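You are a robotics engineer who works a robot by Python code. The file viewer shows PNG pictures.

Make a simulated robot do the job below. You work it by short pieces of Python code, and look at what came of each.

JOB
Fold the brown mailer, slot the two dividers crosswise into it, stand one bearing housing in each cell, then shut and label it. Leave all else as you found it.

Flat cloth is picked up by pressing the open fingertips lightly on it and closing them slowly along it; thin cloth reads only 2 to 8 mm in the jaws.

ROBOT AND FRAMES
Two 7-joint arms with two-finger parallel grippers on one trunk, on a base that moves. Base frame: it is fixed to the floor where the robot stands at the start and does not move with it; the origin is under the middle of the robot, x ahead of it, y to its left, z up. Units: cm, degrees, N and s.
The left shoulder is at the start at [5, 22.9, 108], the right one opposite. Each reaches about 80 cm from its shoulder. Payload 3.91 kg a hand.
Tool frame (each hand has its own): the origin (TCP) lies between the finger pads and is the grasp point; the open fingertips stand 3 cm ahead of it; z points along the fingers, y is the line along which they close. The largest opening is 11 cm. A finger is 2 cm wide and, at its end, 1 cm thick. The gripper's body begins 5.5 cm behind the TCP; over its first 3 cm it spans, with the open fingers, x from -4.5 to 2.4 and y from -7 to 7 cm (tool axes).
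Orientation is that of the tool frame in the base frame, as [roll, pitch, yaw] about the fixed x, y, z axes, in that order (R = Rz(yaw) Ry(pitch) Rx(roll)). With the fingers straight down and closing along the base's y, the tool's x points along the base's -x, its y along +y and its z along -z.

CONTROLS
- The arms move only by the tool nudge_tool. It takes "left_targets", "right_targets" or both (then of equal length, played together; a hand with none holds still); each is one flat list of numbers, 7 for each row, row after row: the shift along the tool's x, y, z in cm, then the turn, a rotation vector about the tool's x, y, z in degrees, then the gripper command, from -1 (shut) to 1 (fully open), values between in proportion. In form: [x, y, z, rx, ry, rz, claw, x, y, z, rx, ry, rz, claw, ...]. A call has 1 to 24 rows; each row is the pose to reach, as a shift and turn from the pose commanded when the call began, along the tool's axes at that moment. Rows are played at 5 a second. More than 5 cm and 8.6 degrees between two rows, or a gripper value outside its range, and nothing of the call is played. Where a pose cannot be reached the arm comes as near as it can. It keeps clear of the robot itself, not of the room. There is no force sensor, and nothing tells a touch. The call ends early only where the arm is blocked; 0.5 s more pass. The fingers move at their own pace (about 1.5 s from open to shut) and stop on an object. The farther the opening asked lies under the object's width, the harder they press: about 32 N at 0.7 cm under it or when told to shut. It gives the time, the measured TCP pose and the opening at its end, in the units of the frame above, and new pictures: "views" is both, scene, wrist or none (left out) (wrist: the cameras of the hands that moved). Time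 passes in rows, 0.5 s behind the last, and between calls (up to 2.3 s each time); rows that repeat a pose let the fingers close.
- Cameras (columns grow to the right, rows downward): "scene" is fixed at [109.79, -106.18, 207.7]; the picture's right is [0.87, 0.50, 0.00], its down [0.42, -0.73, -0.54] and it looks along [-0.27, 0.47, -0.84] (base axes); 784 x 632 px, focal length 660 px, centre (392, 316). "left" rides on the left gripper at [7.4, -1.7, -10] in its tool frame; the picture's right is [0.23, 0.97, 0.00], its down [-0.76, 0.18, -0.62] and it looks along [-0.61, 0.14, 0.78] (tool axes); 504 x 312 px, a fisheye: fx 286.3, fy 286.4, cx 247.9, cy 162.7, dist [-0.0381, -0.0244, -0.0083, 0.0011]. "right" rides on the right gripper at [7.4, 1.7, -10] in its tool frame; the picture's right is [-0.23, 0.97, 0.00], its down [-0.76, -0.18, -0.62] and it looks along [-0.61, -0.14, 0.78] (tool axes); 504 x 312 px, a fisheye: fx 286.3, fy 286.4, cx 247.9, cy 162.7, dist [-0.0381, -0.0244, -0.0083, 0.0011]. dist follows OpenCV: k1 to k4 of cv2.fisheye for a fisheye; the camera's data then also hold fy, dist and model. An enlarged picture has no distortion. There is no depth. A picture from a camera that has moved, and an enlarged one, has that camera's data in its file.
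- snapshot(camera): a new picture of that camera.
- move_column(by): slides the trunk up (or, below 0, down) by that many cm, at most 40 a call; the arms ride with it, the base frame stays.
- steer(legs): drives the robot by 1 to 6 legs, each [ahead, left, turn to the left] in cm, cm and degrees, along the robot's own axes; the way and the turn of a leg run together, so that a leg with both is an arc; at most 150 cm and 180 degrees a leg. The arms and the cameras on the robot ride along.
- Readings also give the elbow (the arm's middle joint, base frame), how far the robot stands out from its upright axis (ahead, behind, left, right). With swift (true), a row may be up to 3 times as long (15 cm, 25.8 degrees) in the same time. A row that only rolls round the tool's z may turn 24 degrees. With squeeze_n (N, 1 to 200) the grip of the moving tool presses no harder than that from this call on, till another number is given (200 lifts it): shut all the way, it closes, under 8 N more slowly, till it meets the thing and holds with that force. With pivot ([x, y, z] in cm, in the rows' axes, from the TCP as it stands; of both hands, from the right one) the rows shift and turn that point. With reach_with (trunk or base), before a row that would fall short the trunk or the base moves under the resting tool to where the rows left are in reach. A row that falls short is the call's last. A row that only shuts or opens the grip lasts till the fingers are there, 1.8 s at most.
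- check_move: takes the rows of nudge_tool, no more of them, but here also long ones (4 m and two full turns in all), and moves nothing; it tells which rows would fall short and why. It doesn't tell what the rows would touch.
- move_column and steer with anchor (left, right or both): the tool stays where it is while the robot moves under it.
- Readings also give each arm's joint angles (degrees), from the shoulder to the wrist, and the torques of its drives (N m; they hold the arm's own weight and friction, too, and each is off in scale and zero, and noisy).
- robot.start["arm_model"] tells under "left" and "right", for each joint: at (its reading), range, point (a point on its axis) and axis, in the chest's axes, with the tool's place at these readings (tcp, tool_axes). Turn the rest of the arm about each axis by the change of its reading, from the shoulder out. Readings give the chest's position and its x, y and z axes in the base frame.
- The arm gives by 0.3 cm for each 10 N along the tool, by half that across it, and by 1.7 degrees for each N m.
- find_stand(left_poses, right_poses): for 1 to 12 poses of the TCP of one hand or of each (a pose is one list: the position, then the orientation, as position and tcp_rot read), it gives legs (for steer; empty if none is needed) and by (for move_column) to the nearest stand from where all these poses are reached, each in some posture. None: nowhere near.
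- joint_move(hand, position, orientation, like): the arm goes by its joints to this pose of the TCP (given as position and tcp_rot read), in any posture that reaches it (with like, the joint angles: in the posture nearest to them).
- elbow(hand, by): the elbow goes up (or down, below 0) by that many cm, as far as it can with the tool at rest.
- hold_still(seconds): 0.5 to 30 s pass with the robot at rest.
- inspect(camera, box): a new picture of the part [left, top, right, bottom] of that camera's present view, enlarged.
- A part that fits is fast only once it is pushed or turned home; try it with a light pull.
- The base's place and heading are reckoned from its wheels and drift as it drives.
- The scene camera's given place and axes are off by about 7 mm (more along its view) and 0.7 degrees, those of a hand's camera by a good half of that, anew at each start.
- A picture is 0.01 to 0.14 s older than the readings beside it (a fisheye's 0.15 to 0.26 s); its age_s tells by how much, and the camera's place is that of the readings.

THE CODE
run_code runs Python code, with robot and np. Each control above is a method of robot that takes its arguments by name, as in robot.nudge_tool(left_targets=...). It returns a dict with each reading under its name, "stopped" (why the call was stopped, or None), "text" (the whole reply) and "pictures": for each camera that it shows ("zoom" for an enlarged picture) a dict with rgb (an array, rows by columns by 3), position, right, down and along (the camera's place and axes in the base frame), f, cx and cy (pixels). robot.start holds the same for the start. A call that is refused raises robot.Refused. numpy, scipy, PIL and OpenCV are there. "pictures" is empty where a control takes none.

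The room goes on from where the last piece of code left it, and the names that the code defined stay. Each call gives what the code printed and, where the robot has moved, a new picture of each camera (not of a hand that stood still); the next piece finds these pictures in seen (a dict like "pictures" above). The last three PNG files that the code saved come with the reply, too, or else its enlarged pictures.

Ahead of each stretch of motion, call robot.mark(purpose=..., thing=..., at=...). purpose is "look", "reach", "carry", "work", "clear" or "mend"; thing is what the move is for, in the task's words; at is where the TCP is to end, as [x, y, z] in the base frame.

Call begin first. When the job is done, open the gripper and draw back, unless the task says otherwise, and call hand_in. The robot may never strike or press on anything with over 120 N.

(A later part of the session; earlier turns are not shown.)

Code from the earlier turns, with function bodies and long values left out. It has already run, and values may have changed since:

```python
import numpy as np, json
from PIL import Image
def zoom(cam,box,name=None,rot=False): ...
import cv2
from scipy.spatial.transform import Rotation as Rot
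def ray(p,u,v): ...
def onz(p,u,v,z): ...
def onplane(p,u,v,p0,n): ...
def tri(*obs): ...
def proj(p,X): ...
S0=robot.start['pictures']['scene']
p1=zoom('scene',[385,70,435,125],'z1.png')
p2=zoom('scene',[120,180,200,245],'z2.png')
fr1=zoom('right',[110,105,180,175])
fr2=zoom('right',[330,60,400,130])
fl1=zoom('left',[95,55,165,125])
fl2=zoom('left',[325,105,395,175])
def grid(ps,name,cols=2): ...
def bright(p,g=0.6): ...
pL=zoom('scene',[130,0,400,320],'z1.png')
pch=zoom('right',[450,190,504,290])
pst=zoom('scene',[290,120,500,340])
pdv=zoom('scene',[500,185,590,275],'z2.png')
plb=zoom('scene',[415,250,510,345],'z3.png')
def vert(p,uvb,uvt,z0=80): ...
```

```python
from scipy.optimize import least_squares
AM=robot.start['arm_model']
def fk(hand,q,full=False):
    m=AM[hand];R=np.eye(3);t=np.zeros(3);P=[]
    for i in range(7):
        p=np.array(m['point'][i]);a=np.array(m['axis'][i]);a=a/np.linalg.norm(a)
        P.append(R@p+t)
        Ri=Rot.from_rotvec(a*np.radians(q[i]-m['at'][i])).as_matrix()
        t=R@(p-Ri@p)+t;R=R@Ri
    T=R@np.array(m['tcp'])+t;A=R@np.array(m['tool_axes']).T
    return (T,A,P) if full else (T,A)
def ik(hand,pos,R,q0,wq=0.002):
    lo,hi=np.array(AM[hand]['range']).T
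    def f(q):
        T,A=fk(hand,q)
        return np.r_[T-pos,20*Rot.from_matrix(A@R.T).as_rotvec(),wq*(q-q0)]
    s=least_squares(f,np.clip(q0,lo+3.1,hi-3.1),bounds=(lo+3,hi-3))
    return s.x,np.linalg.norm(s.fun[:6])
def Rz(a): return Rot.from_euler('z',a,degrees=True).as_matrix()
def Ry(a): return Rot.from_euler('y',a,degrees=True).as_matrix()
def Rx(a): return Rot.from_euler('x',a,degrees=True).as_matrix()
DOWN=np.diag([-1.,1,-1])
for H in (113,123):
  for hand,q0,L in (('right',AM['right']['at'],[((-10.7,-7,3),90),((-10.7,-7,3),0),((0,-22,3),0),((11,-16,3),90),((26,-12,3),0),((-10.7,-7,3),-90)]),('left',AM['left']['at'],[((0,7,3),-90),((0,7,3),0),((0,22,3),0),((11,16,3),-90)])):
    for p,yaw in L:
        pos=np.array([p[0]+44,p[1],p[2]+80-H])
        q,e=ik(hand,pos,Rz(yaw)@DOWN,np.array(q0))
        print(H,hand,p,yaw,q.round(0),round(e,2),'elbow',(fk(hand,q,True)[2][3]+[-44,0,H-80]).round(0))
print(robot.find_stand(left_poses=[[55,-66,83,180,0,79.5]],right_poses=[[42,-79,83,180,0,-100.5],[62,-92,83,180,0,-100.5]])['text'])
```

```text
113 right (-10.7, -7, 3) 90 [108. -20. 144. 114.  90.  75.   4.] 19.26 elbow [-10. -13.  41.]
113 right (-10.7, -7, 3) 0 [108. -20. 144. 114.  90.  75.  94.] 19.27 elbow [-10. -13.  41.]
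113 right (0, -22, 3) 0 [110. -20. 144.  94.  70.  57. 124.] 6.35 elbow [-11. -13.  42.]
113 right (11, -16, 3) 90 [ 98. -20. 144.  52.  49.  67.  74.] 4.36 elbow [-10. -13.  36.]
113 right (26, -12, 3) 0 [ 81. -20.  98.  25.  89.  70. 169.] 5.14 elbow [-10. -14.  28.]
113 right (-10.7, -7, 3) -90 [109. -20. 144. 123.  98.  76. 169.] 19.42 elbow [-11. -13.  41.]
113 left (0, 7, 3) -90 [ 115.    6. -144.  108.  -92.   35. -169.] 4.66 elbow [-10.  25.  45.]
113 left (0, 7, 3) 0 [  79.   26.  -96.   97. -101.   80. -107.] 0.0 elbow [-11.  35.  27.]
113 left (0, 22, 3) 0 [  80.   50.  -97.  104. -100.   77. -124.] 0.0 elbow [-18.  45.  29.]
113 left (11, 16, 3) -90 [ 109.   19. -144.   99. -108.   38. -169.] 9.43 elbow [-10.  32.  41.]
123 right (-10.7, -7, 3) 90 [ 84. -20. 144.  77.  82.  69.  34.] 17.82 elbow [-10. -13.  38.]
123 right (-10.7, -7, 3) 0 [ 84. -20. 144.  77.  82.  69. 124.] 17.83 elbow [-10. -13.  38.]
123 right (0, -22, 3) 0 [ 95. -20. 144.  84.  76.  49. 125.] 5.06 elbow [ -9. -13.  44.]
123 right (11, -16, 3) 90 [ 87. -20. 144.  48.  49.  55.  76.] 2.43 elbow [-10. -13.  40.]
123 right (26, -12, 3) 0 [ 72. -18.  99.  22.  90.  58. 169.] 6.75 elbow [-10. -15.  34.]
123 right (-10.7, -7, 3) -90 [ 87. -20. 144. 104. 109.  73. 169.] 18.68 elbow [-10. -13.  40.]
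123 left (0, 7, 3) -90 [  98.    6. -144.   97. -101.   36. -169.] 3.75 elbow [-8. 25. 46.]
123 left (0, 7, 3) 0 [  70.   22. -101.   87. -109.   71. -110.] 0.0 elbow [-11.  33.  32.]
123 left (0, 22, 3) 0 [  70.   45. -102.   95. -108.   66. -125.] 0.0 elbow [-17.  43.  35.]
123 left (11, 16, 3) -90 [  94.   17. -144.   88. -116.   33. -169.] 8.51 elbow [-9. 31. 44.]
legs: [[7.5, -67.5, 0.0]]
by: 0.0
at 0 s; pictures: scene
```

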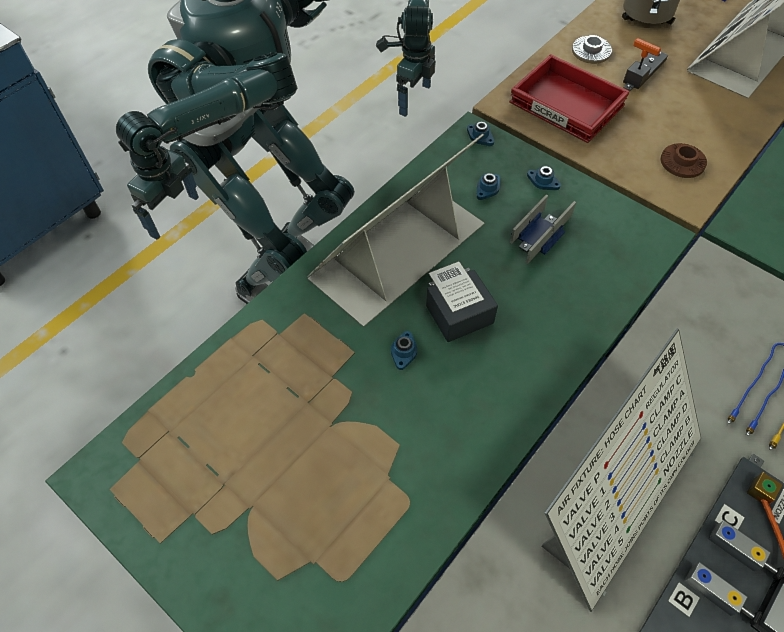

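```python
print('cabinet',[onz(S0,93,215,0),onz(S0,0,280,0),onz(S0,20,40,85)])
LOG=[]
def rd(r):
    global ST
    ST=r; LOG.append({k:v for k,v in r.items() if k not in('pictures',)})
    print('t',r.get('clock'),'stopped',r['stopped'])
    for h in('left','right'):
        if h+'_position' in r: print(' ',h,r[h+'_position'],r[h+'_tcp_rot'],'w',r[h+'_width'],'q',r[h+'_joint angles'],'tq',r[h+'_joint torques'])
    return r
robot.mark(purpose='reach',thing='brown mailer',at=[57.0,-62.0,113.0])
r=rd(robot.move_column(by=15))
r=rd(robot.steer(legs=[[15.0,-64.7,-10.6]]))
print(r['text'])
```

```text
cabinet [array([-89.  ,  -9.76,   0.  ]), array([-96.6 , -52.45,   0.  ]), array([-76.25,  -8.49,  85.  ])]
t 2.4 stopped None
  left [46.33, 12.7, 113.18] [180.0, 0.0, -180.0] w 11.01 q [98.5, 33.7, -85.0, 96.6, -81.7, 98.8, -116.0] tq [17.71, -0.49, 3.8, 0.2, 0.09, 0.33, 0.1]
  right [26.09, -52.17, 122.34] [-180.0, 0.0, -180.0] w 11.0 q [114.2, -2.5, 74.9, 104.6, 62.3, 98.2, 72.6] tq [10.84, -2.32, -4.77, -2.89, -0.1, -0.05, -0.06]
t 8.7 stopped None
  left [56.12, -64.44, 113.11] [180.0, 0.0, 168.2] w 11.01 q [98.6, 33.6, -84.9, 96.6, -81.6, 98.9, -116.0] tq [17.08, 0.17, 3.58, 0.58, 0.02, 0.12, 0.1]
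  right [22.96, -123.74, 122.52] [-180.0, 0.0, 168.2] w 11.0 q [114.2, -2.5, 74.8, 104.5, 62.2, 98.3, 72.6] tq [10.26, -2.63, -4.66, -2.63, 0.02, -0.19, -0.1]
clock: 8.7
left_position: [56.12, -64.44, 113.11]
left_tcp_rot: [180.0, 0.0, 168.2]
left_width: 11.01
left_joint angles: [98.6, 33.6, -84.9, 96.6, -81.6, 98.9, -116.0]
left_joint torques: [17.08, 0.17, 3.58, 0.58, 0.02, 0.12, 0.1]
left_elbow: [47.34, -36.25, 127.16]
right_position: [22.96, -123.74, 122.52]
right_tcp_rot: [-180.0, 0.0, 168.2]
right_width: 11.0
right_joint angles: [114.2, -2.5, 74.8, 104.5, 62.2, 98.3, 72.6]
right_joint torques: [10.26, -2.63, -4.66, -2.63, 0.02, -0.19, -0.1]
right_elbow: [35.77, -96.82, 136.28]
trunk travel left (down, up): [-45.0, 5.3]
robot x, y, heading: [8.23, -67.4, -12.0]
stands out: [50.9, 29.5, 44.7, 59.1]
chest position: [8.23, -67.31, 123.09]
chest axes: [[0.9788, -0.2046, 0.0001], [0.2046, 0.9788, -0.0006], [0.0, 0.0006, 1.0]]
at 9 s; pictures: scene, right, left
```

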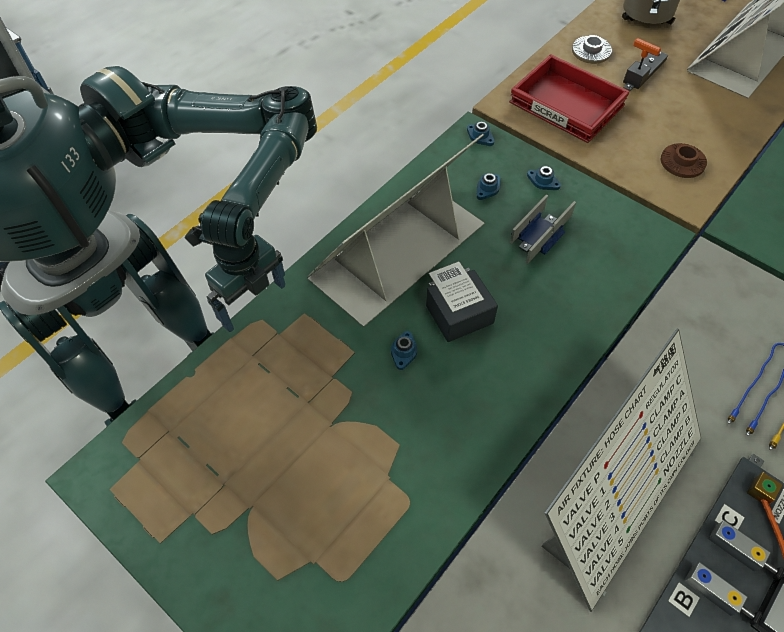

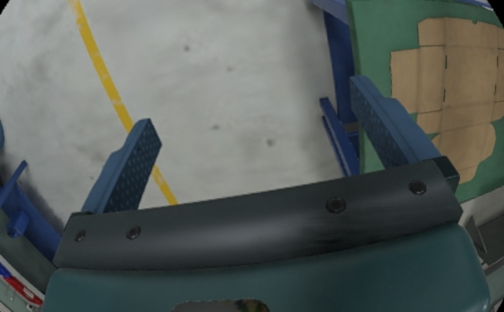

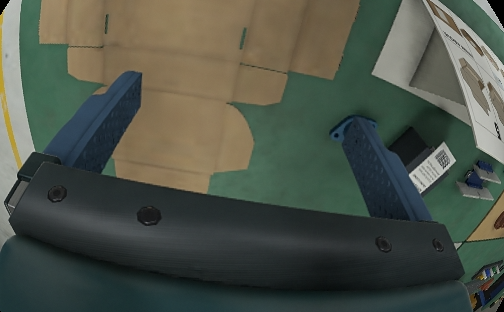

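```python
from scipy.ndimage import map_coordinates, gaussian_filter
def pose(h,r=None):
    r=r or ST
    return np.array(r[h+'_position'],float),Rot.from_euler('xyz',r[h+'_tcp_rot'],degrees=True).as_matrix()
# corrections: hand cams in tool frame (rotvec deg about the camera, shift cm), scene in base axes
CAL={'left':np.zeros(6),'right':np.zeros(6),'scene':np.zeros(6)}
def corr(p,cal=None):
    cam=p['cam'];x=(cal or CAL)[cam];A=p['toolR'] if cam!='scene' else np.eye(3)
    dR=Rot.from_rotvec(A@np.radians(x[:3])).as_matrix();q=dict(p)
    for k in('right','down','along'): q[k]=dR@np.array(p[k])
    q['position']=np.array(p['position'])+A@x[3:]
    return q
def tag(p,cam):
    p=dict(p);p['cam']=cam
    if cam!='scene': p['toolP'],p['toolR']=pose(cam)
    return p
def zm(cam,box): return tag(zoom(cam,[int(round(b)) for b in box]),cam)
def snap(cam): return tag(robot.snapshot(camera=cam)['pictures'][cam],cam)
def zat(cam,X,half,base=None):
    b=base or snap(cam);uv=proj(corr(b),X).mean(0);H,W=b['rgb'].shape[:2]
    u=np.clip(uv[0],half,W-half);v=np.clip(uv[1],half,H-half)
    return zm(cam,[u-half,v-half,u+half,v+half])
BL=np.array([53.3,-74.0,80.0,-10.7,1.0])
def Bw(P,B=None):
    B=BL if B is None else B;P=np.atleast_2d(np.array(P,float))
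    return (P[:,:2]*B[4])@Rz(B[3])[:,:2].T+B[:3]
# outline segments of the flat blank (one half), inside on the left of the direction
half=[[(-15.7,2.5),(-15.7,11.3)],[(-15.65,12.2),(-15.25,16.8)],[(-15.05,17.5),(-14.1,19.4)],[(-13.7,19.64),(-9.5,19.64)],[(-8.2,19.9),(-7.9,26.8)],[(-7.5,27.12),(-6.4,27.12)],[(-2.4,27.12),(2.4,27.12)],[(6.4,27.12),(7.5,27.12)],[(7.9,26.8),(8.2,19.9)],[(9.5,19.64),(13.7,19.64)],[(14.1,19.4),(15.05,17.5)],[(15.28,16.8),(15.6,13.5)],[(23.4,17.27),(29.1,17.27)],[(29.6,16.9),(31.65,11.3)],[(33,10.3),(37,10.3)],[(39.16,8),(39.16,0)],
[(-5.9,11.08),(-3.0,11.08)][::1],[(3.0,11.08),(5.9,11.08)],[(-3.0,11.5),(-5.9,11.5)],[(5.9,11.5),(3.0,11.5)],[(-6.21,11.36),(-6.21,11.22)],[(-2.74,11.22),(-2.74,11.36)],[(2.74,11.36),(2.74,11.22)],[(6.21,11.22),(6.21,11.36)]]
EP=[];EN=[]
for a,b in half:
    a=np.array(a);b=np.array(b);L=np.linalg.norm(b-a);d=(b-a)/L;n=np.array([-d[1],d[0]])
    for s in np.linspace(0,1,max(2,int(L/0.6)+1)):
        for m in(1,-1):
            EP.append((a+s*(b-a))*[1,m]);EN.append(n*[1,m])
EP=np.array(EP);EN=np.array(EN)
def overlay(p,X,col=(255,0,0),img=None,r=1):
    im=(p['rgb'] if img is None else img).copy()
    for u,v in proj(corr(p),X):
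        if abs(u)<5000 and abs(v)<5000: cv2.circle(im,(int(round(u*8)),int(round(v*8))),r*8,col,-1,cv2.LINE_AA,3)
    return im
VIEWS=[]
bl=snap('left');br=snap('right')
v=[zm('left',b) for b in ([30,0,130,100],[130,0,230,100],[215,10,345,140],[130,100,260,200])]+[zm('right',b) for b in ([385,10,504,110],[415,90,504,180])]
VIEWS+=v
grid([overlay(p,Bw(EP)) for p in v],'z1.png',3)
```

```text
at 9 s; pictures: z1.png
```

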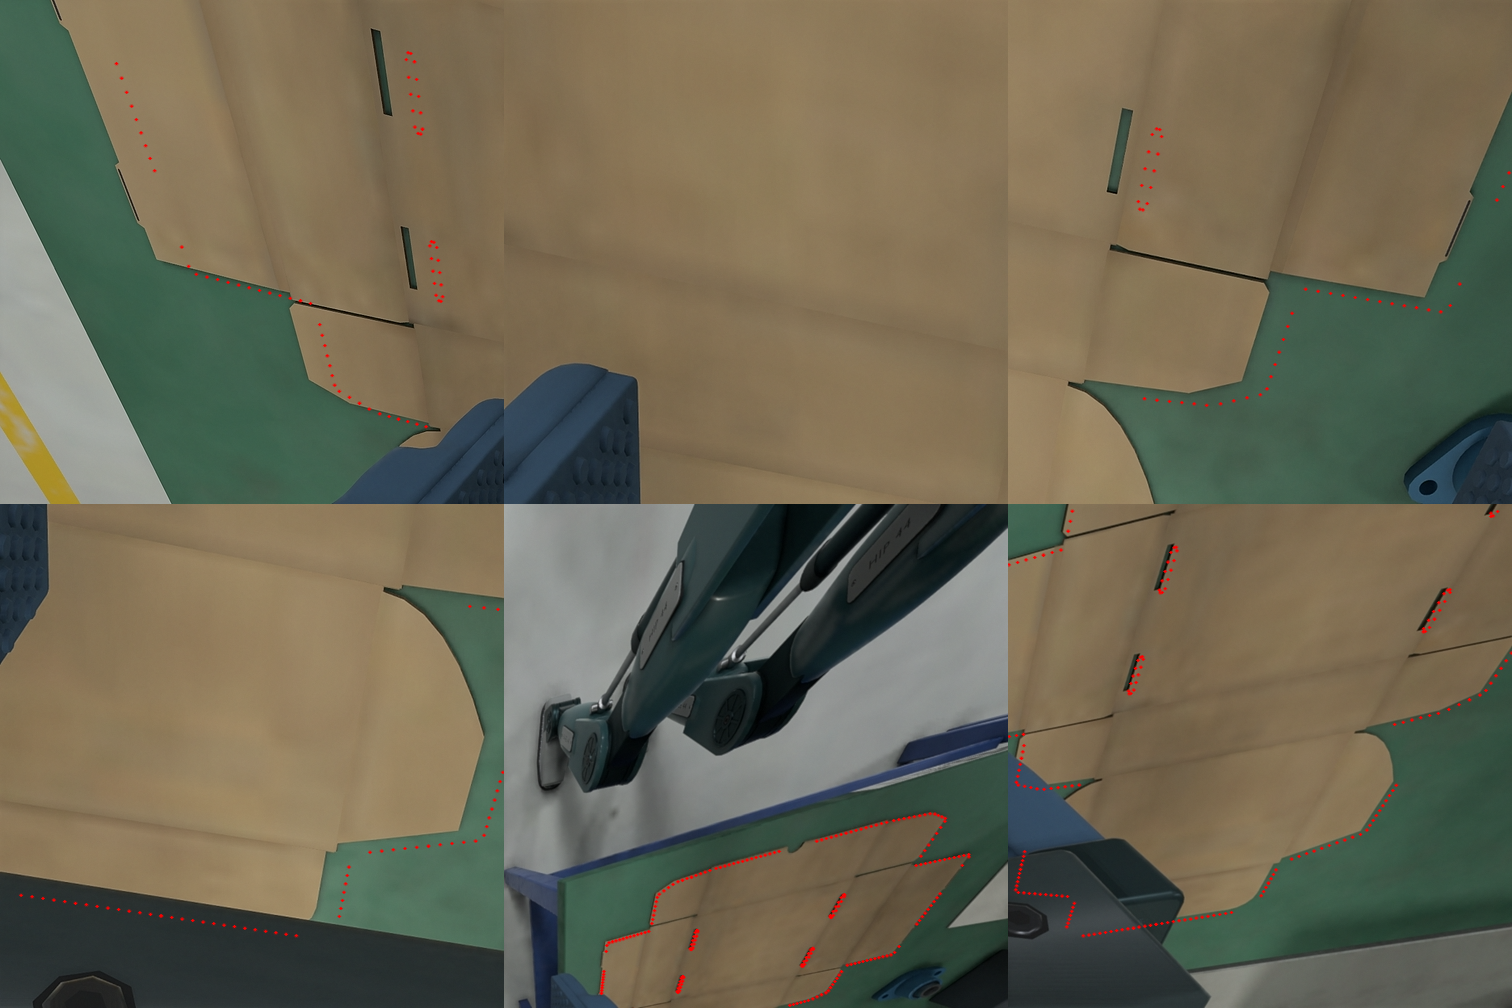

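```python
def tag0(p,cam):
    p=dict(p);p['cam']=cam
    if cam!='scene':
        R=Rot.from_euler('xyz',robot.start[cam+'_tcp_rot'],degrees=True).as_matrix();p['toolR']=R
        p['toolP']=np.array(p['position'])-R@np.array([7.4,-1.7 if cam=='left' else 1.7,-10])
    return p
FING=[(tag0(fr1,'right'),(1,-1),(302,122)),(tag0(fr1,'right'),(-1,-1),(391,294)),(tag0(fr2,'right'),(1,1),(132,175)),(tag0(fr2,'right'),(-1,1),(130,361)),
(tag0(fl1,'left'),(1,-1),(352,180)),(tag0(fl1,'left'),(-1,-1),(356,380)),(tag0(fl2,'left'),(1,1),(203,117)),(tag0(fl2,'left'),(-1,1),(106,296))]
MAN=[(v[0],(-4.48,-11.29),(381,72)),(v[0],(4.48,-11.29),(409,258)),(v[0],(7.94,-27.12),(157,260)),(v[0],(14.03,-19.65),(309,380)),(v[2],(4.48,11.29),(112,151)),(v[2],(7.94,27.12),(416,297)),(v[2],(14.03,19.65),(234,381)),(v[3],(29.45,17.27),(459,326)),(v[3],(23.1,17.27),(484,233))]
def edges(p,P3,N3,W=8):
    q=corr(p);im=gaussian_filter(p['rgb'].astype(float),(0.7,0.7,0));H,Wd=im.shape[:2]
    a=proj(q,P3);b=proj(q,P3+0.05*N3);T3=np.cross(N3,[0,0,1.]);t=proj(q,P3+0.05*T3)-a
    front=(P3-q['position'])@q['along']>1
    out=[]
    for i in range(len(P3)):
        if not(front[i] and W+3<a[i,0]<Wd-W-3 and W+3<a[i,1]<H-W-3): continue
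        n=np.array([-t[i,1],t[i,0]]);n/=np.linalg.norm(n)
        if n@(b[i]-a[i])<0:n=-n
        s=np.arange(-W-2,W+2.01,0.25);c=a[i]+s[:,None]*n
        Rr,Gg,Bb=[map_coordinates(im[:,:,k],[c[:,1],c[:,0]],order=1) for k in range(3)]
        g=Rr[:-4]-Rr[4:];k=np.argmax(g[6:-6])+6
        if g[k]<12 or k<=6 or k>=len(g)-7: continue
        ki=max(k-6,0)
        if not(Rr[ki]>Gg[ki]*1.06 and Rr[ki]>Bb[ki]*1.25 and Rr[ki]>85): continue
        ko=min(k+14,len(s)-1)
        if Bb[ko]>Gg[ko]*1.05: continue
        w=np.clip(g[k-4:k+5],0,None)**2;s0=(s[k-2:k+7]*w).sum()/w.sum()
        out.append((i,a[i]+s0*n,n))
    return out
FG=np.array([1.,5.5,3.])
def fit(views,man=(),W=8,it=2,verbose=True):
    global BL,FG
    for _ in range(it):
        E=[]
        for p in views:
            e=edges(p,Bw(EP),np.c_[EN,0*EN[:,0]]@Rz(BL[3]).T,W)
            if len(e)>3: E.append((p,np.array([x[0] for x in e]),np.array([x[1] for x in e]),np.array([x[2] for x in e])))
        keys=sorted({(p['cam'],)+tuple(np.round(p['position'],2)) for p in list(views)+[m[0] for m in man] if p['cam']!='scene'})
        def unpack(x): return x[:5],{'left':x[5:11],'right':x[11:17],'scene':x[17:23]},x[23:26],x[26:].reshape(-1,6)
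        def cam(p,cal,nz):
            if p['cam']=='scene': return corr(p,cal)
            return corr(p,{p['cam']:cal[p['cam']]+nz[keys.index((p['cam'],)+tuple(np.round(p['position'],2)))]})
        def f(x,show=False):
            B,cal,fg,nz=unpack(x);r=[]
            for p,ii,uv,n in E:
                e=((proj(cam(p,cal,nz),Bw(EP[ii],B))-uv)*n).sum(1)
                if show: print(p['cam'],len(ii),'rms px',np.sqrt(np.mean(e**2)).round(2),'med',np.median(abs(e)).round(2))
                sg=max(1.5,0.06*p['f']/np.linalg.norm(p['position']-B[:3]))*max(1,len(ii)/25)**.5
                e=e/sg;r.append(e/(1+(e/1.5)**2)**.25)
            for p,P,uv in man: r.append((proj(cam(p,cal,nz),Bw(P,B))[0]-uv)/2)
            for p,(sx,sy),uv in FING:
                e=proj(corr(p,cal),p['toolP']+p['toolR']@(fg*[sx,sy,1]))[0]-uv
                if show: print('f',e.round(0),end=' ')
                r.append(e/6)
            for h in('left','right'): r+= [cal[h][:3]/0.4,cal[h][3:]/0.35]
            r+=[cal['scene'][:3]/1.5,cal['scene'][3:]/2.5,(fg-[1,5.5,3])/[.05,.1,.15],(nz/[.07,.07,.07,.07,.07,.07]).ravel(),[(B[4]-1)/0.02]]
            return np.concatenate(r)
        s=least_squares(f,np.r_[BL,CAL['left'],CAL['right'],CAL['scene'],FG,np.zeros(6*len(keys))])
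        BL,c,FG,nz=unpack(s.x);CAL.update(c)
    if verbose:
        f(s.x,True);sd=np.sqrt(np.diag(np.linalg.inv(s.jac.T@s.jac)))
        print('\nBL',BL,BL[4].round(4),'sd',sd[:5],'\nCAL',CAL,'\nFG',FG,sd[23:26])
fit(v[4:],MAN,W=8,it=1,verbose=False)
fit(VIEWS,W=6)
grid([overlay(p,Bw(EP)) for p in v],'z1.png',3)
```

```text
left 68 rms px 0.48 med 0.31
left 50 rms px 0.64 med 0.31
left 31 rms px 0.66 med 0.51
right 194 rms px 0.37 med 0.18
right 109 rms px 0.3 med 0.23
f [-2.  2.] f [0. 2.] f [ 0. -3.] f [ 1. -1.] f [1. 2.] f [2. 2.] f [-2. -1.] f [-2. -0.] 
BL [ 53.4  -75.13  80.29 -10.96   0.99] 0.992 sd [0.13 0.1  0.25 0.15 0.  ] 
CAL {'left': array([-0.38, -0.11,  0.25, -0.88,  0.02,  0.31]), 'right': array([ 0.47, -0.31,  0.17, -0.22,  0.03, -0.44]), 'scene': array([ 0.,  0., -0., -0., -0.,  0.])} 
FG [0.98 5.57 3.02] [0.02 0.07 0.14]
at 9 s; pictures: z1.png
```

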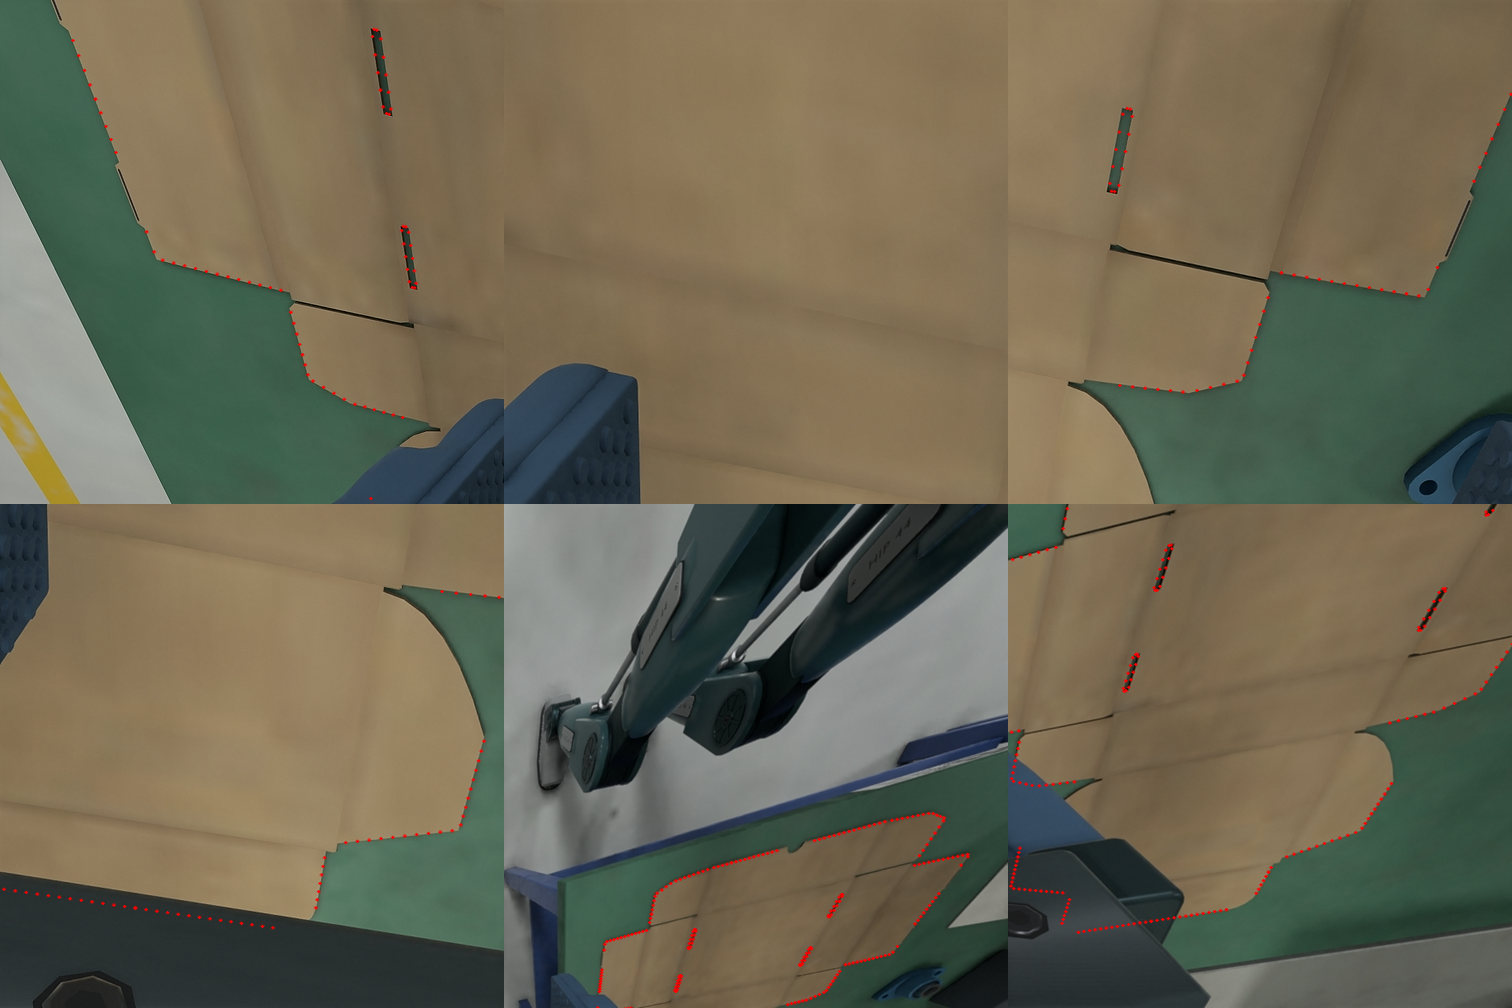

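```python
from scipy.spatial.transform import Slerp
ZT=80.1
FR=np.array([BL[0],BL[1],BL[3]])
def W(u,v,w): return np.array([FR[0],FR[1],ZT])+Rz(FR[2])@np.array([u,v,w],float)
def Lc(X): return (np.array(X,float)-[FR[0],FR[1],ZT])@Rz(FR[2])
def O(yaw=0,tu=0,tv=0):
    # fingers down, turned by yaw; tips then swung toward +u by tu and toward +v by tv
    return Rz(FR[2])@Rx(tv)@Ry(-tu)@Rz(yaw)@DOWN
def tipto(P,R,off=(0,0,3)): return np.array(P)-R@np.array(off,float)
def eul(R): return Rot.from_matrix(R).as_euler('xyz',degrees=True)
CMD={}
def sync(h,op=None):
    p,R=pose(h);CMD[h]=[p,R,ST[h+'_width'] if op is None else op]
def interp(start,wps,step,rstep):
    # wps: (pos,R,opening[,rows]); returns list of poses
    out=[];p0,R0,o0=start
    for w in wps:
        p,R,o=w[0],w[1],w[2]
        p=p0 if p is None else np.array(p,float);R=R0 if R is None else R;o=o0 if o is None else o
        rv=Rot.from_matrix(R0.T@R).as_rotvec()
        n=max(1,int(np.ceil(np.linalg.norm(p-p0)/step-1e-6)),int(np.ceil(np.degrees(np.linalg.norm(rv))/rstep-1e-6)),w[3] if len(w)>3 else 1)
        for i in range(1,n+1): out.append((p0+(p-p0)*i/n,R0@Rot.from_rotvec(rv*i/n).as_matrix(),o0+(o-o0)*i/n))
        p0,R0,o0=p,R,o
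    return out
def resample(h,seq,n):
    # stretch a pose list to n rows
    if len(seq)==n: return seq
    a=[tuple(CMD[h])]+seq;t=np.linspace(0,len(seq),n+1)[1:];sl=Slerp(np.arange(len(a)),Rot.from_matrix([x[1] for x in a]))
    P=np.array([x[0] for x in a]);o=[x[2] for x in a];k=np.arange(len(a))
    return [(np.array([np.interp(s,k,P[:,j]) for j in range(3)]),sl(min(s,len(seq))).as_matrix(),np.interp(s,k,o)) for s in t]
def rows(h,seq):
    p0,R0,_=CMD[h];f=[]
    for p,R,o in seq: f+=list(R0.T@(p-p0))+list(np.degrees(Rot.from_matrix(R0.T@R).as_rotvec()))+[float(np.clip(o/5.5-1,-1,1))]
    return [round(float(x),4) for x in f]
def plan(left=None,right=None,step=4.5,rstep=8.2,pad=False):
    S={h:interp(CMD[h],w,step,rstep) for h,w in(('left',left),('right',right)) if w}
    n=max(len(s) for s in S.values())
    return {h:(s+[s[-1]]*(n-len(s)) if pad else resample(h,s,n)) for h,s in S.items()},n
def check(left=None,right=None,**k):
    S,n=plan(left,right,**k);idx=np.unique(np.linspace(0,n-1,min(n,24)).round().astype(int))
    r=robot.check_move(**{h+'_targets':rows(h,[s[i] for i in idx]) for h,s in S.items()});print(n,'rows:',r['text'])
def go(left=None,right=None,step=4.5,rstep=8.2,pad=False,quiet=False,**kw):
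    S,n=plan(left,right,step,rstep,pad);m=int(np.ceil(n/24));cuts=np.linspace(0,n,m+1).round().astype(int)
    for a,b in zip(cuts[:-1],cuts[1:]):
        r=robot.nudge_tool(**{h+'_targets':rows(h,s[a:b]) for h,s in S.items()},**kw)
        for h,s in S.items(): CMD[h]=list(s[b-1])
        global ST
        ST=r;LOG.append({k:v for k,v in r.items() if k!='pictures'})
        if r['stopped']: print('STOPPED',r['text']);break
    for h in S:
        p,R=pose(h);print(h,'t',r['clock'],'tip',Lc(p+R@[0,0,3]),'err',(p-CMD[h][0])@Rz(FR[2]),'rot err',np.degrees(Rot.from_matrix(R@CMD[h][1].T).as_rotvec())@Rz(FR[2]),'w',r[h+'_width'],'q',np.round(r[h+'_joint angles']),'tq',r[h+'_joint torques'])
    return r
def chestpose():
    A=np.array(CH['chest axes']);return np.array(CH['chest position']),(A if A[0,1]*np.sin(np.radians(CH['robot x, y, heading'][2]))<0 else A.T)
CH=ST
def ikw(h,p,R,q0=None):
    c,A=chestpose();q,e=ik(h,A.T@(p-c),A.T@R,np.array(q0 if q0 is not None else ST[h+'_joint angles']))
    return q,e,Lc(A@fk(h,q,True)[2][3]+c)
c,A=chestpose()
for h in('left','right'):
    T,Ra=fk(h,ST[h+'_joint angles']);print(h,A@T+c,ST[h+'_position'],eul(A@Ra))
qs=[72,25,-100,90,-108,72,-10]
for p,R in[(W(-10.7,-9,12),O(-90)),(W(-10.7,-9,3),O(-90)),(W(11,-16,3),O(-90)),(W(0,-22,3),O(0))]: print(ikw('right',p,R,qs))
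print(Lc(c))
```

```text
left [ 56.17 -64.41 113.22] [56.12, -64.44, 113.11] [-179.93   -0.05  168.2 ]
right [  22.97 -123.74  122.62] [22.96, -123.74, 122.52] [-179.91   -0.06  168.24]
(array([  77.55,   30.45, -100.02,  115.42, -106.92,   80.13,   -3.46]), np.float64(0.0003950911674004607), array([-14.39, -38.28,  36.71]))
(array([  68.54,   27.65, -105.69,  106.04, -116.62,   71.94,   -5.47]), np.float64(0.0003944695337438113), array([-15.17, -36.94,  32.15]))
(array([ 70.09,  16.18, -94.86,  50.94, -98.8 ,  70.02, -53.71]), np.float64(0.002062456682217273), array([-12.82, -31.02,  32.53]))
(array([  75.32,   39.12, -108.05,   89.19, -102.32,   62.94, -125.96]), np.float64(0.0023979606571117047), array([-17.17, -42.31,  36.02]))
[-45.83  -0.91  42.99]
at 9 s; pictures: none, as the robot has not moved
```

```python
p=W(-10.9,-8.5,15);R=O(-90)
q,e,el=ikw('right',p,R,qs)
robot.mark(purpose='reach',thing='front wall of the brown mailer',at=list(W(-10.9,-8.5,3.2)))
r=rd(robot.joint_move(hand='right',position=[float(x) for x in p],orientation=[float(x) for x in eul(R)],like=[float(x) for x in q]))
CMD['right']=[p,R,11.0]
sync('left',11.0);CMD['left'][0]=np.array([56.15,-64.43,113.16])
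v=[zm('right',b) for b in ([130,0,260,110],[230,0,360,110],[330,0,504,150],[0,0,140,140],[160,90,360,200])]
VIEWS+=v
grid([overlay(p,Bw(EP)) for p in v],'z1.png',3)
check(left=[(W(1,7.3,5),O(0),4)],right=[(W(-10.9,-8.5,5),O(-90,0,0),11)])
```

```text
t 16.7 stopped None
  left [56.2, -64.5, 113.2] [180.0, 0.0, 168.2] w 11.01 q [98.6, 33.7, -84.9, 96.6, -81.7, 98.9, -116.0] tq [17.6, -0.15, 3.59, 0.45, 0.02, 0.21, 0.12]
  right [41.1, -81.38, 95.14] [-179.9, 0.1, 78.9] w 11.0 q [79.4, 30.0, -96.4, 117.2, -103.5, 83.9, -2.4] tq [12.14, 0.57, 7.3, 0.74, 0.08, -0.15, -0.14]
7 rows: every row is in reach
at 17 s; pictures: scene, right, z1.png
```

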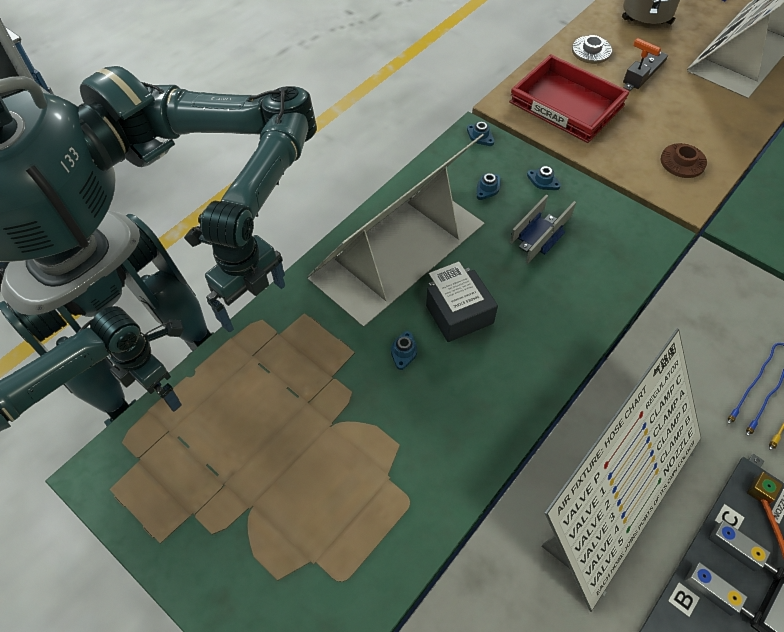

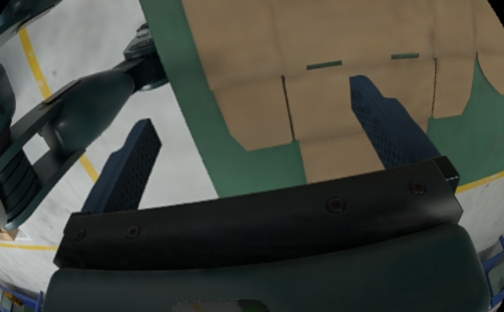

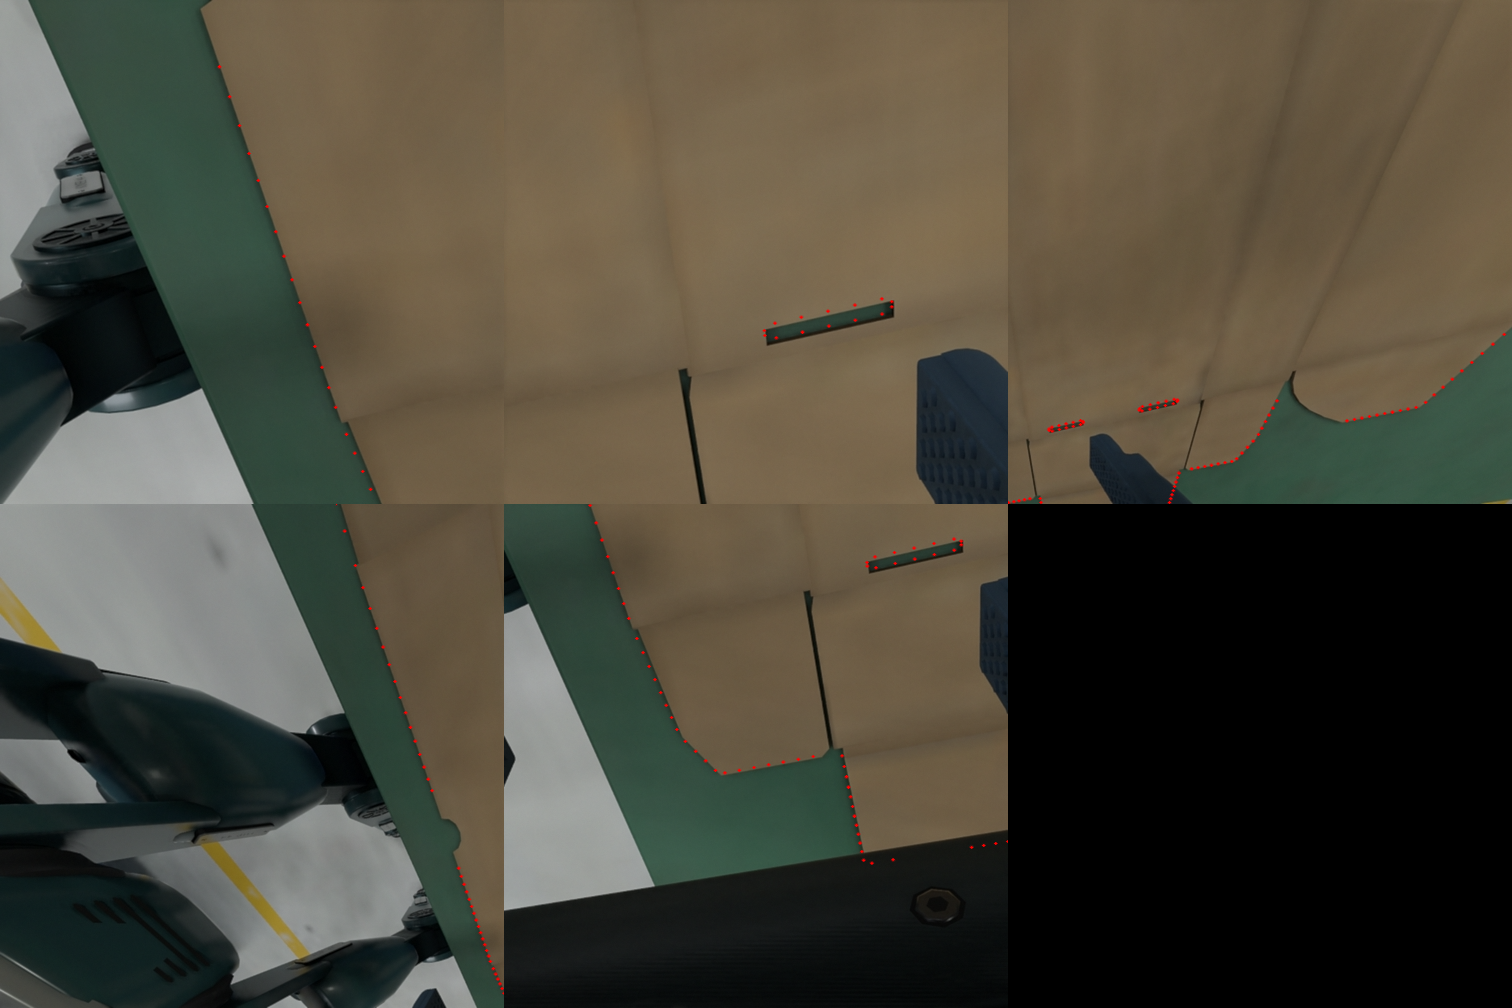

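```python
fit(VIEWS,W=9)
robot.mark(purpose='reach',thing='brown mailer: base and front wall',at=list(W(1,7.3,3.1)))
go(left=[(W(1,7.3,8),O(0),4),(W(1,7.3,4.6),O(0),4)],right=[(W(-10.9,-8.5,4.6),O(-90),11)])
v=[zm('right',b) for b in ([110,0,240,160],[230,0,360,110],[330,0,504,150],[160,90,360,200])]+[zm('left',b) for b in ([270,60,400,200],[380,0,504,200],[0,0,180,160],[60,60,240,200])]
VIEWS+=v
grid([overlay(p,Bw(EP)) for p in v],'z1.png',3)
fit(VIEWS,W=12)
```

```text
left 68 rms px 0.52 med 0.37
left 50 rms px 0.61 med 0.3
left 31 rms px 0.66 med 0.53
right 190 rms px 0.42 med 0.27
right 102 rms px 0.41 med 0.37
right 18 rms px 1.93 med 0.85
right 14 rms px 0.81 med 0.78
right 66 rms px 0.43 med 0.26
right 28 rms px 0.29 med 0.26
right 49 rms px 1.07 med 0.49
f [-0.  2.] f [2. 2.] f [ 0. -2.] f [ 1. -1.] f [1. 1.] f [2. 1.] f [-1. -0.] f [-1.  1.] 
BL [ 53.39 -75.21  80.38 -10.87   0.99] 0.9915 sd [0.07 0.07 0.18 0.13 0.  ] 
CAL {'left': array([-0.33, -0.14,  0.18, -0.84,  0.01,  0.25]), 'right': array([ 0.5 , -0.39,  0.19, -0.15,  0.05, -0.52]), 'scene': array([ 0., -0.,  0.,  0.,  0.,  0.])} 
FG [0.99 5.61 3.03] [0.02 0.05 0.13]
left t 18.5 tip [1.12 7.04 1.58] err [ 0.13 -0.26 -0.02] rot err [0.1  0.3  0.06] w 4.06 q [  71.   23.  -99.   83. -106.   72. -116.] tq [17.62, 0.53, 3.06, 2.15, -0.05, 0.08, 0.16]
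right t 18.5 tip [-11.08  -8.63   1.66] err [-0.17 -0.12  0.06] rot err [-0.1   0.1  -0.14] w 11.0 q [  69.   28. -104.  108. -116.   75.   -5.] tq [11.59, 0.46, 6.64, 2.16, -0.01, -0.18, -0.11]
left 68 rms px 0.52 med 0.41
left 50 rms px 0.66 med 0.51
left 31 rms px 0.65 med 0.46
right 190 rms px 0.4 med 0.31
right 101 rms px 0.41 med 0.34
right 18 rms px 1.92 med 0.86
right 14 rms px 0.79 med 0.76
right 66 rms px 0.45 med 0.27
right 27 rms px 0.33 med 0.29
right 48 rms px 1.05 med 0.5
right 7 rms px 1.43 med 1.43
right 26 rms px 0.35 med 0.27
right 11 rms px 1.99 med 1.32
left 44 rms px 0.48 med 0.27
left 32 rms px 2.19 med 0.45
f [-3.  3.] f [-0.  3.] f [-0. -3.] f [ 1. -2.] f [1. 1.] f [1. 1.] f [-4. -0.] f [-3.  0.] 
BL [ 53.38 -75.26  80.37 -10.91   0.99] 0.9911 sd [0.05 0.05 0.15 0.12 0.  ] 
CAL {'left': array([-0.37, -0.04,  0.19, -0.86,  0.02,  0.24]), 'right': array([ 0.51, -0.42,  0.26, -0.18,  0.07, -0.47]), 'scene': array([-0., -0., -0.,  0., -0., -0.])} 
FG [0.98 5.6  3.02] [0.02 0.04 0.13]
at 18 s; pictures: scene, right, left, z1.png
```

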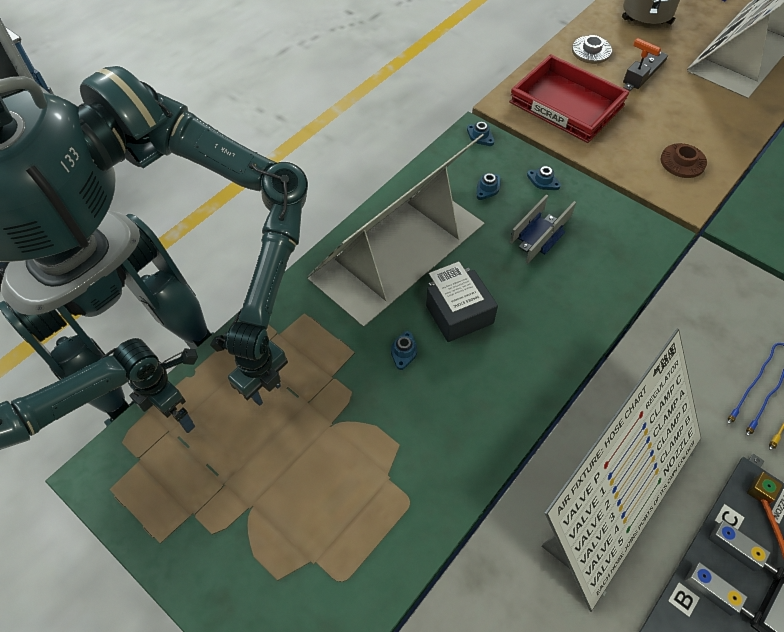

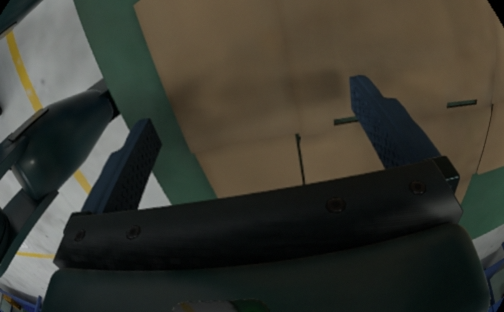

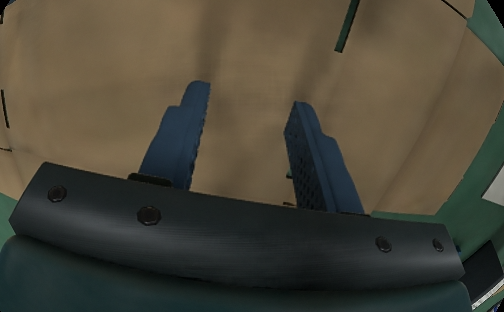

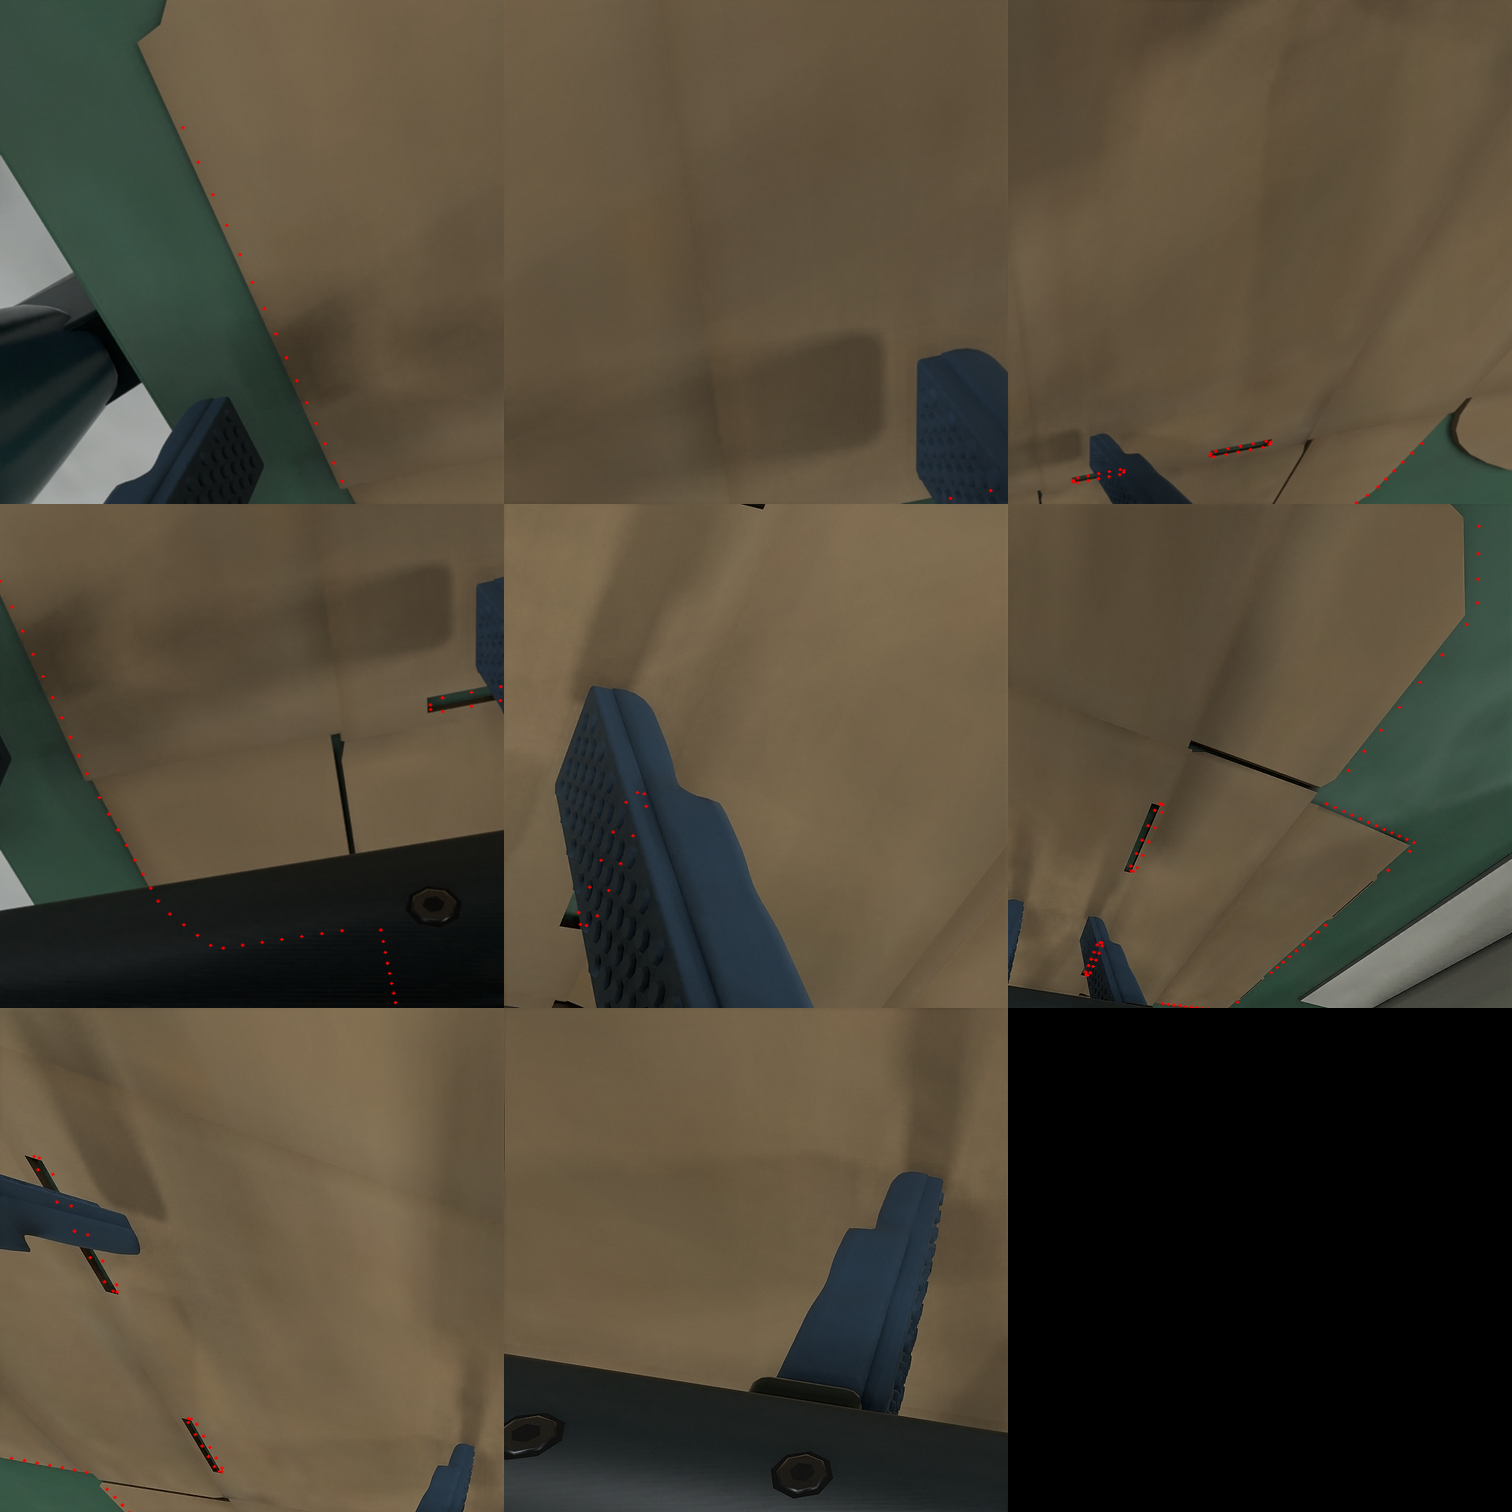

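```python
FR=np.array([BL[0],BL[1],BL[3]])
a=zat('right',Bw([(-5.6,-11.3)]),16);b=zat('left',Bw([(-4.5,11.3)]),35);c_=zat('right',Bw([(-15.7,-8)]),45);d=zat('left',Bw([(-8.1,22)]),25)
grid([overlay(p,Bw(EP),img=bright(p,.7)) for p in(a,b,c_,d)],'z1.png',2)
for p in(a,b,c_,d): print(Lc(corr(p)['position']),p['f'])
```

```text
[-9.25 -1.23 15.22] 1880.1
[-5.29  5.46 14.36] 1272.5
[-9.25 -1.23 15.22] 1371.2
[-5.29  5.46 14.36] 295.8
at 18 s; pictures: z1.png
```

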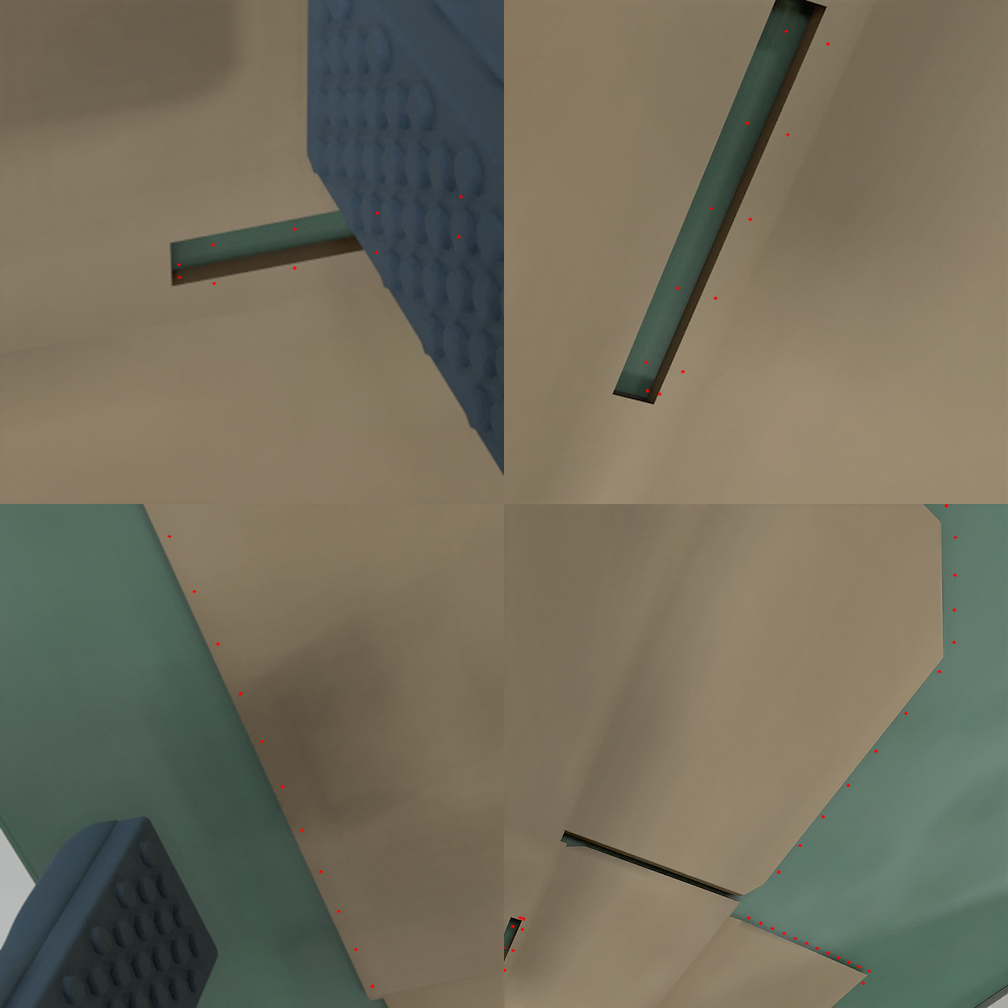

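```python
def fin(P,R,op,s):  # TCP so that the pad's tip edge of finger s (+1/-1 along tool y) is at P
    return tipto(P,R,(0,s*op/2,3))
Rr=O(-90,3,0)
print((Rr[:,1])@Rz(FR[2]))
robot.mark(purpose='work',thing='hold the base of the mailer down',at=list(W(1,7.3,2.9)))
go(left=[(W(1,7.3,3.5),O(0),4),(W(1,7.3,2.85),O(0),4,2)],right=[(fin(W(-16.1,-8.5,0.35),Rr,11,-1),Rr,11,3)])
def fkpos(h):
    c,A=np.array(ST['chest position']),np.array(ST['chest axes']);T,Ra=fk(h,ST[h+'_joint angles']);A=chestpose()[1]
    return Lc(A@T+c+A@Ra@[0,0,3])
print(fkpos('left'),fkpos('right'),snap('left')['position'],ST['left_position'])
a=zm('right',[110,90,200,180]);b=zm('left',[250,70,340,160])
grid([bright(a),bright(b)],'z1.png')
```

```text
[1.   0.   0.05]
left t 19.5 tip [1.2  7.15 0.22] err [ 0.21 -0.16  0.37] rot err [0.1  0.1  0.01] w 4.02 q [  70.   23. -100.   81. -106.   71. -116.] tq [14.04, -0.17, 1.44, 1.75, -0.14, -0.67, 0.15]
right t 19.5 tip [-10.83  -8.57   0.74] err [-0.2  -0.07  0.11] rot err [ 0.1   0.4  -0.09] w 11.0 q [  68.   28. -105.  109. -120.   74.   -3.] tq [11.61, -0.52, 6.52, 1.84, 0.03, -0.12, -0.11]
[1.13 7.13 0.19] [-10.76  -8.61   0.85] [ 48.31 -68.68  93.39] [55.92, -68.47, 83.32]
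at 20 s; pictures: scene, right, left, z1.png
```

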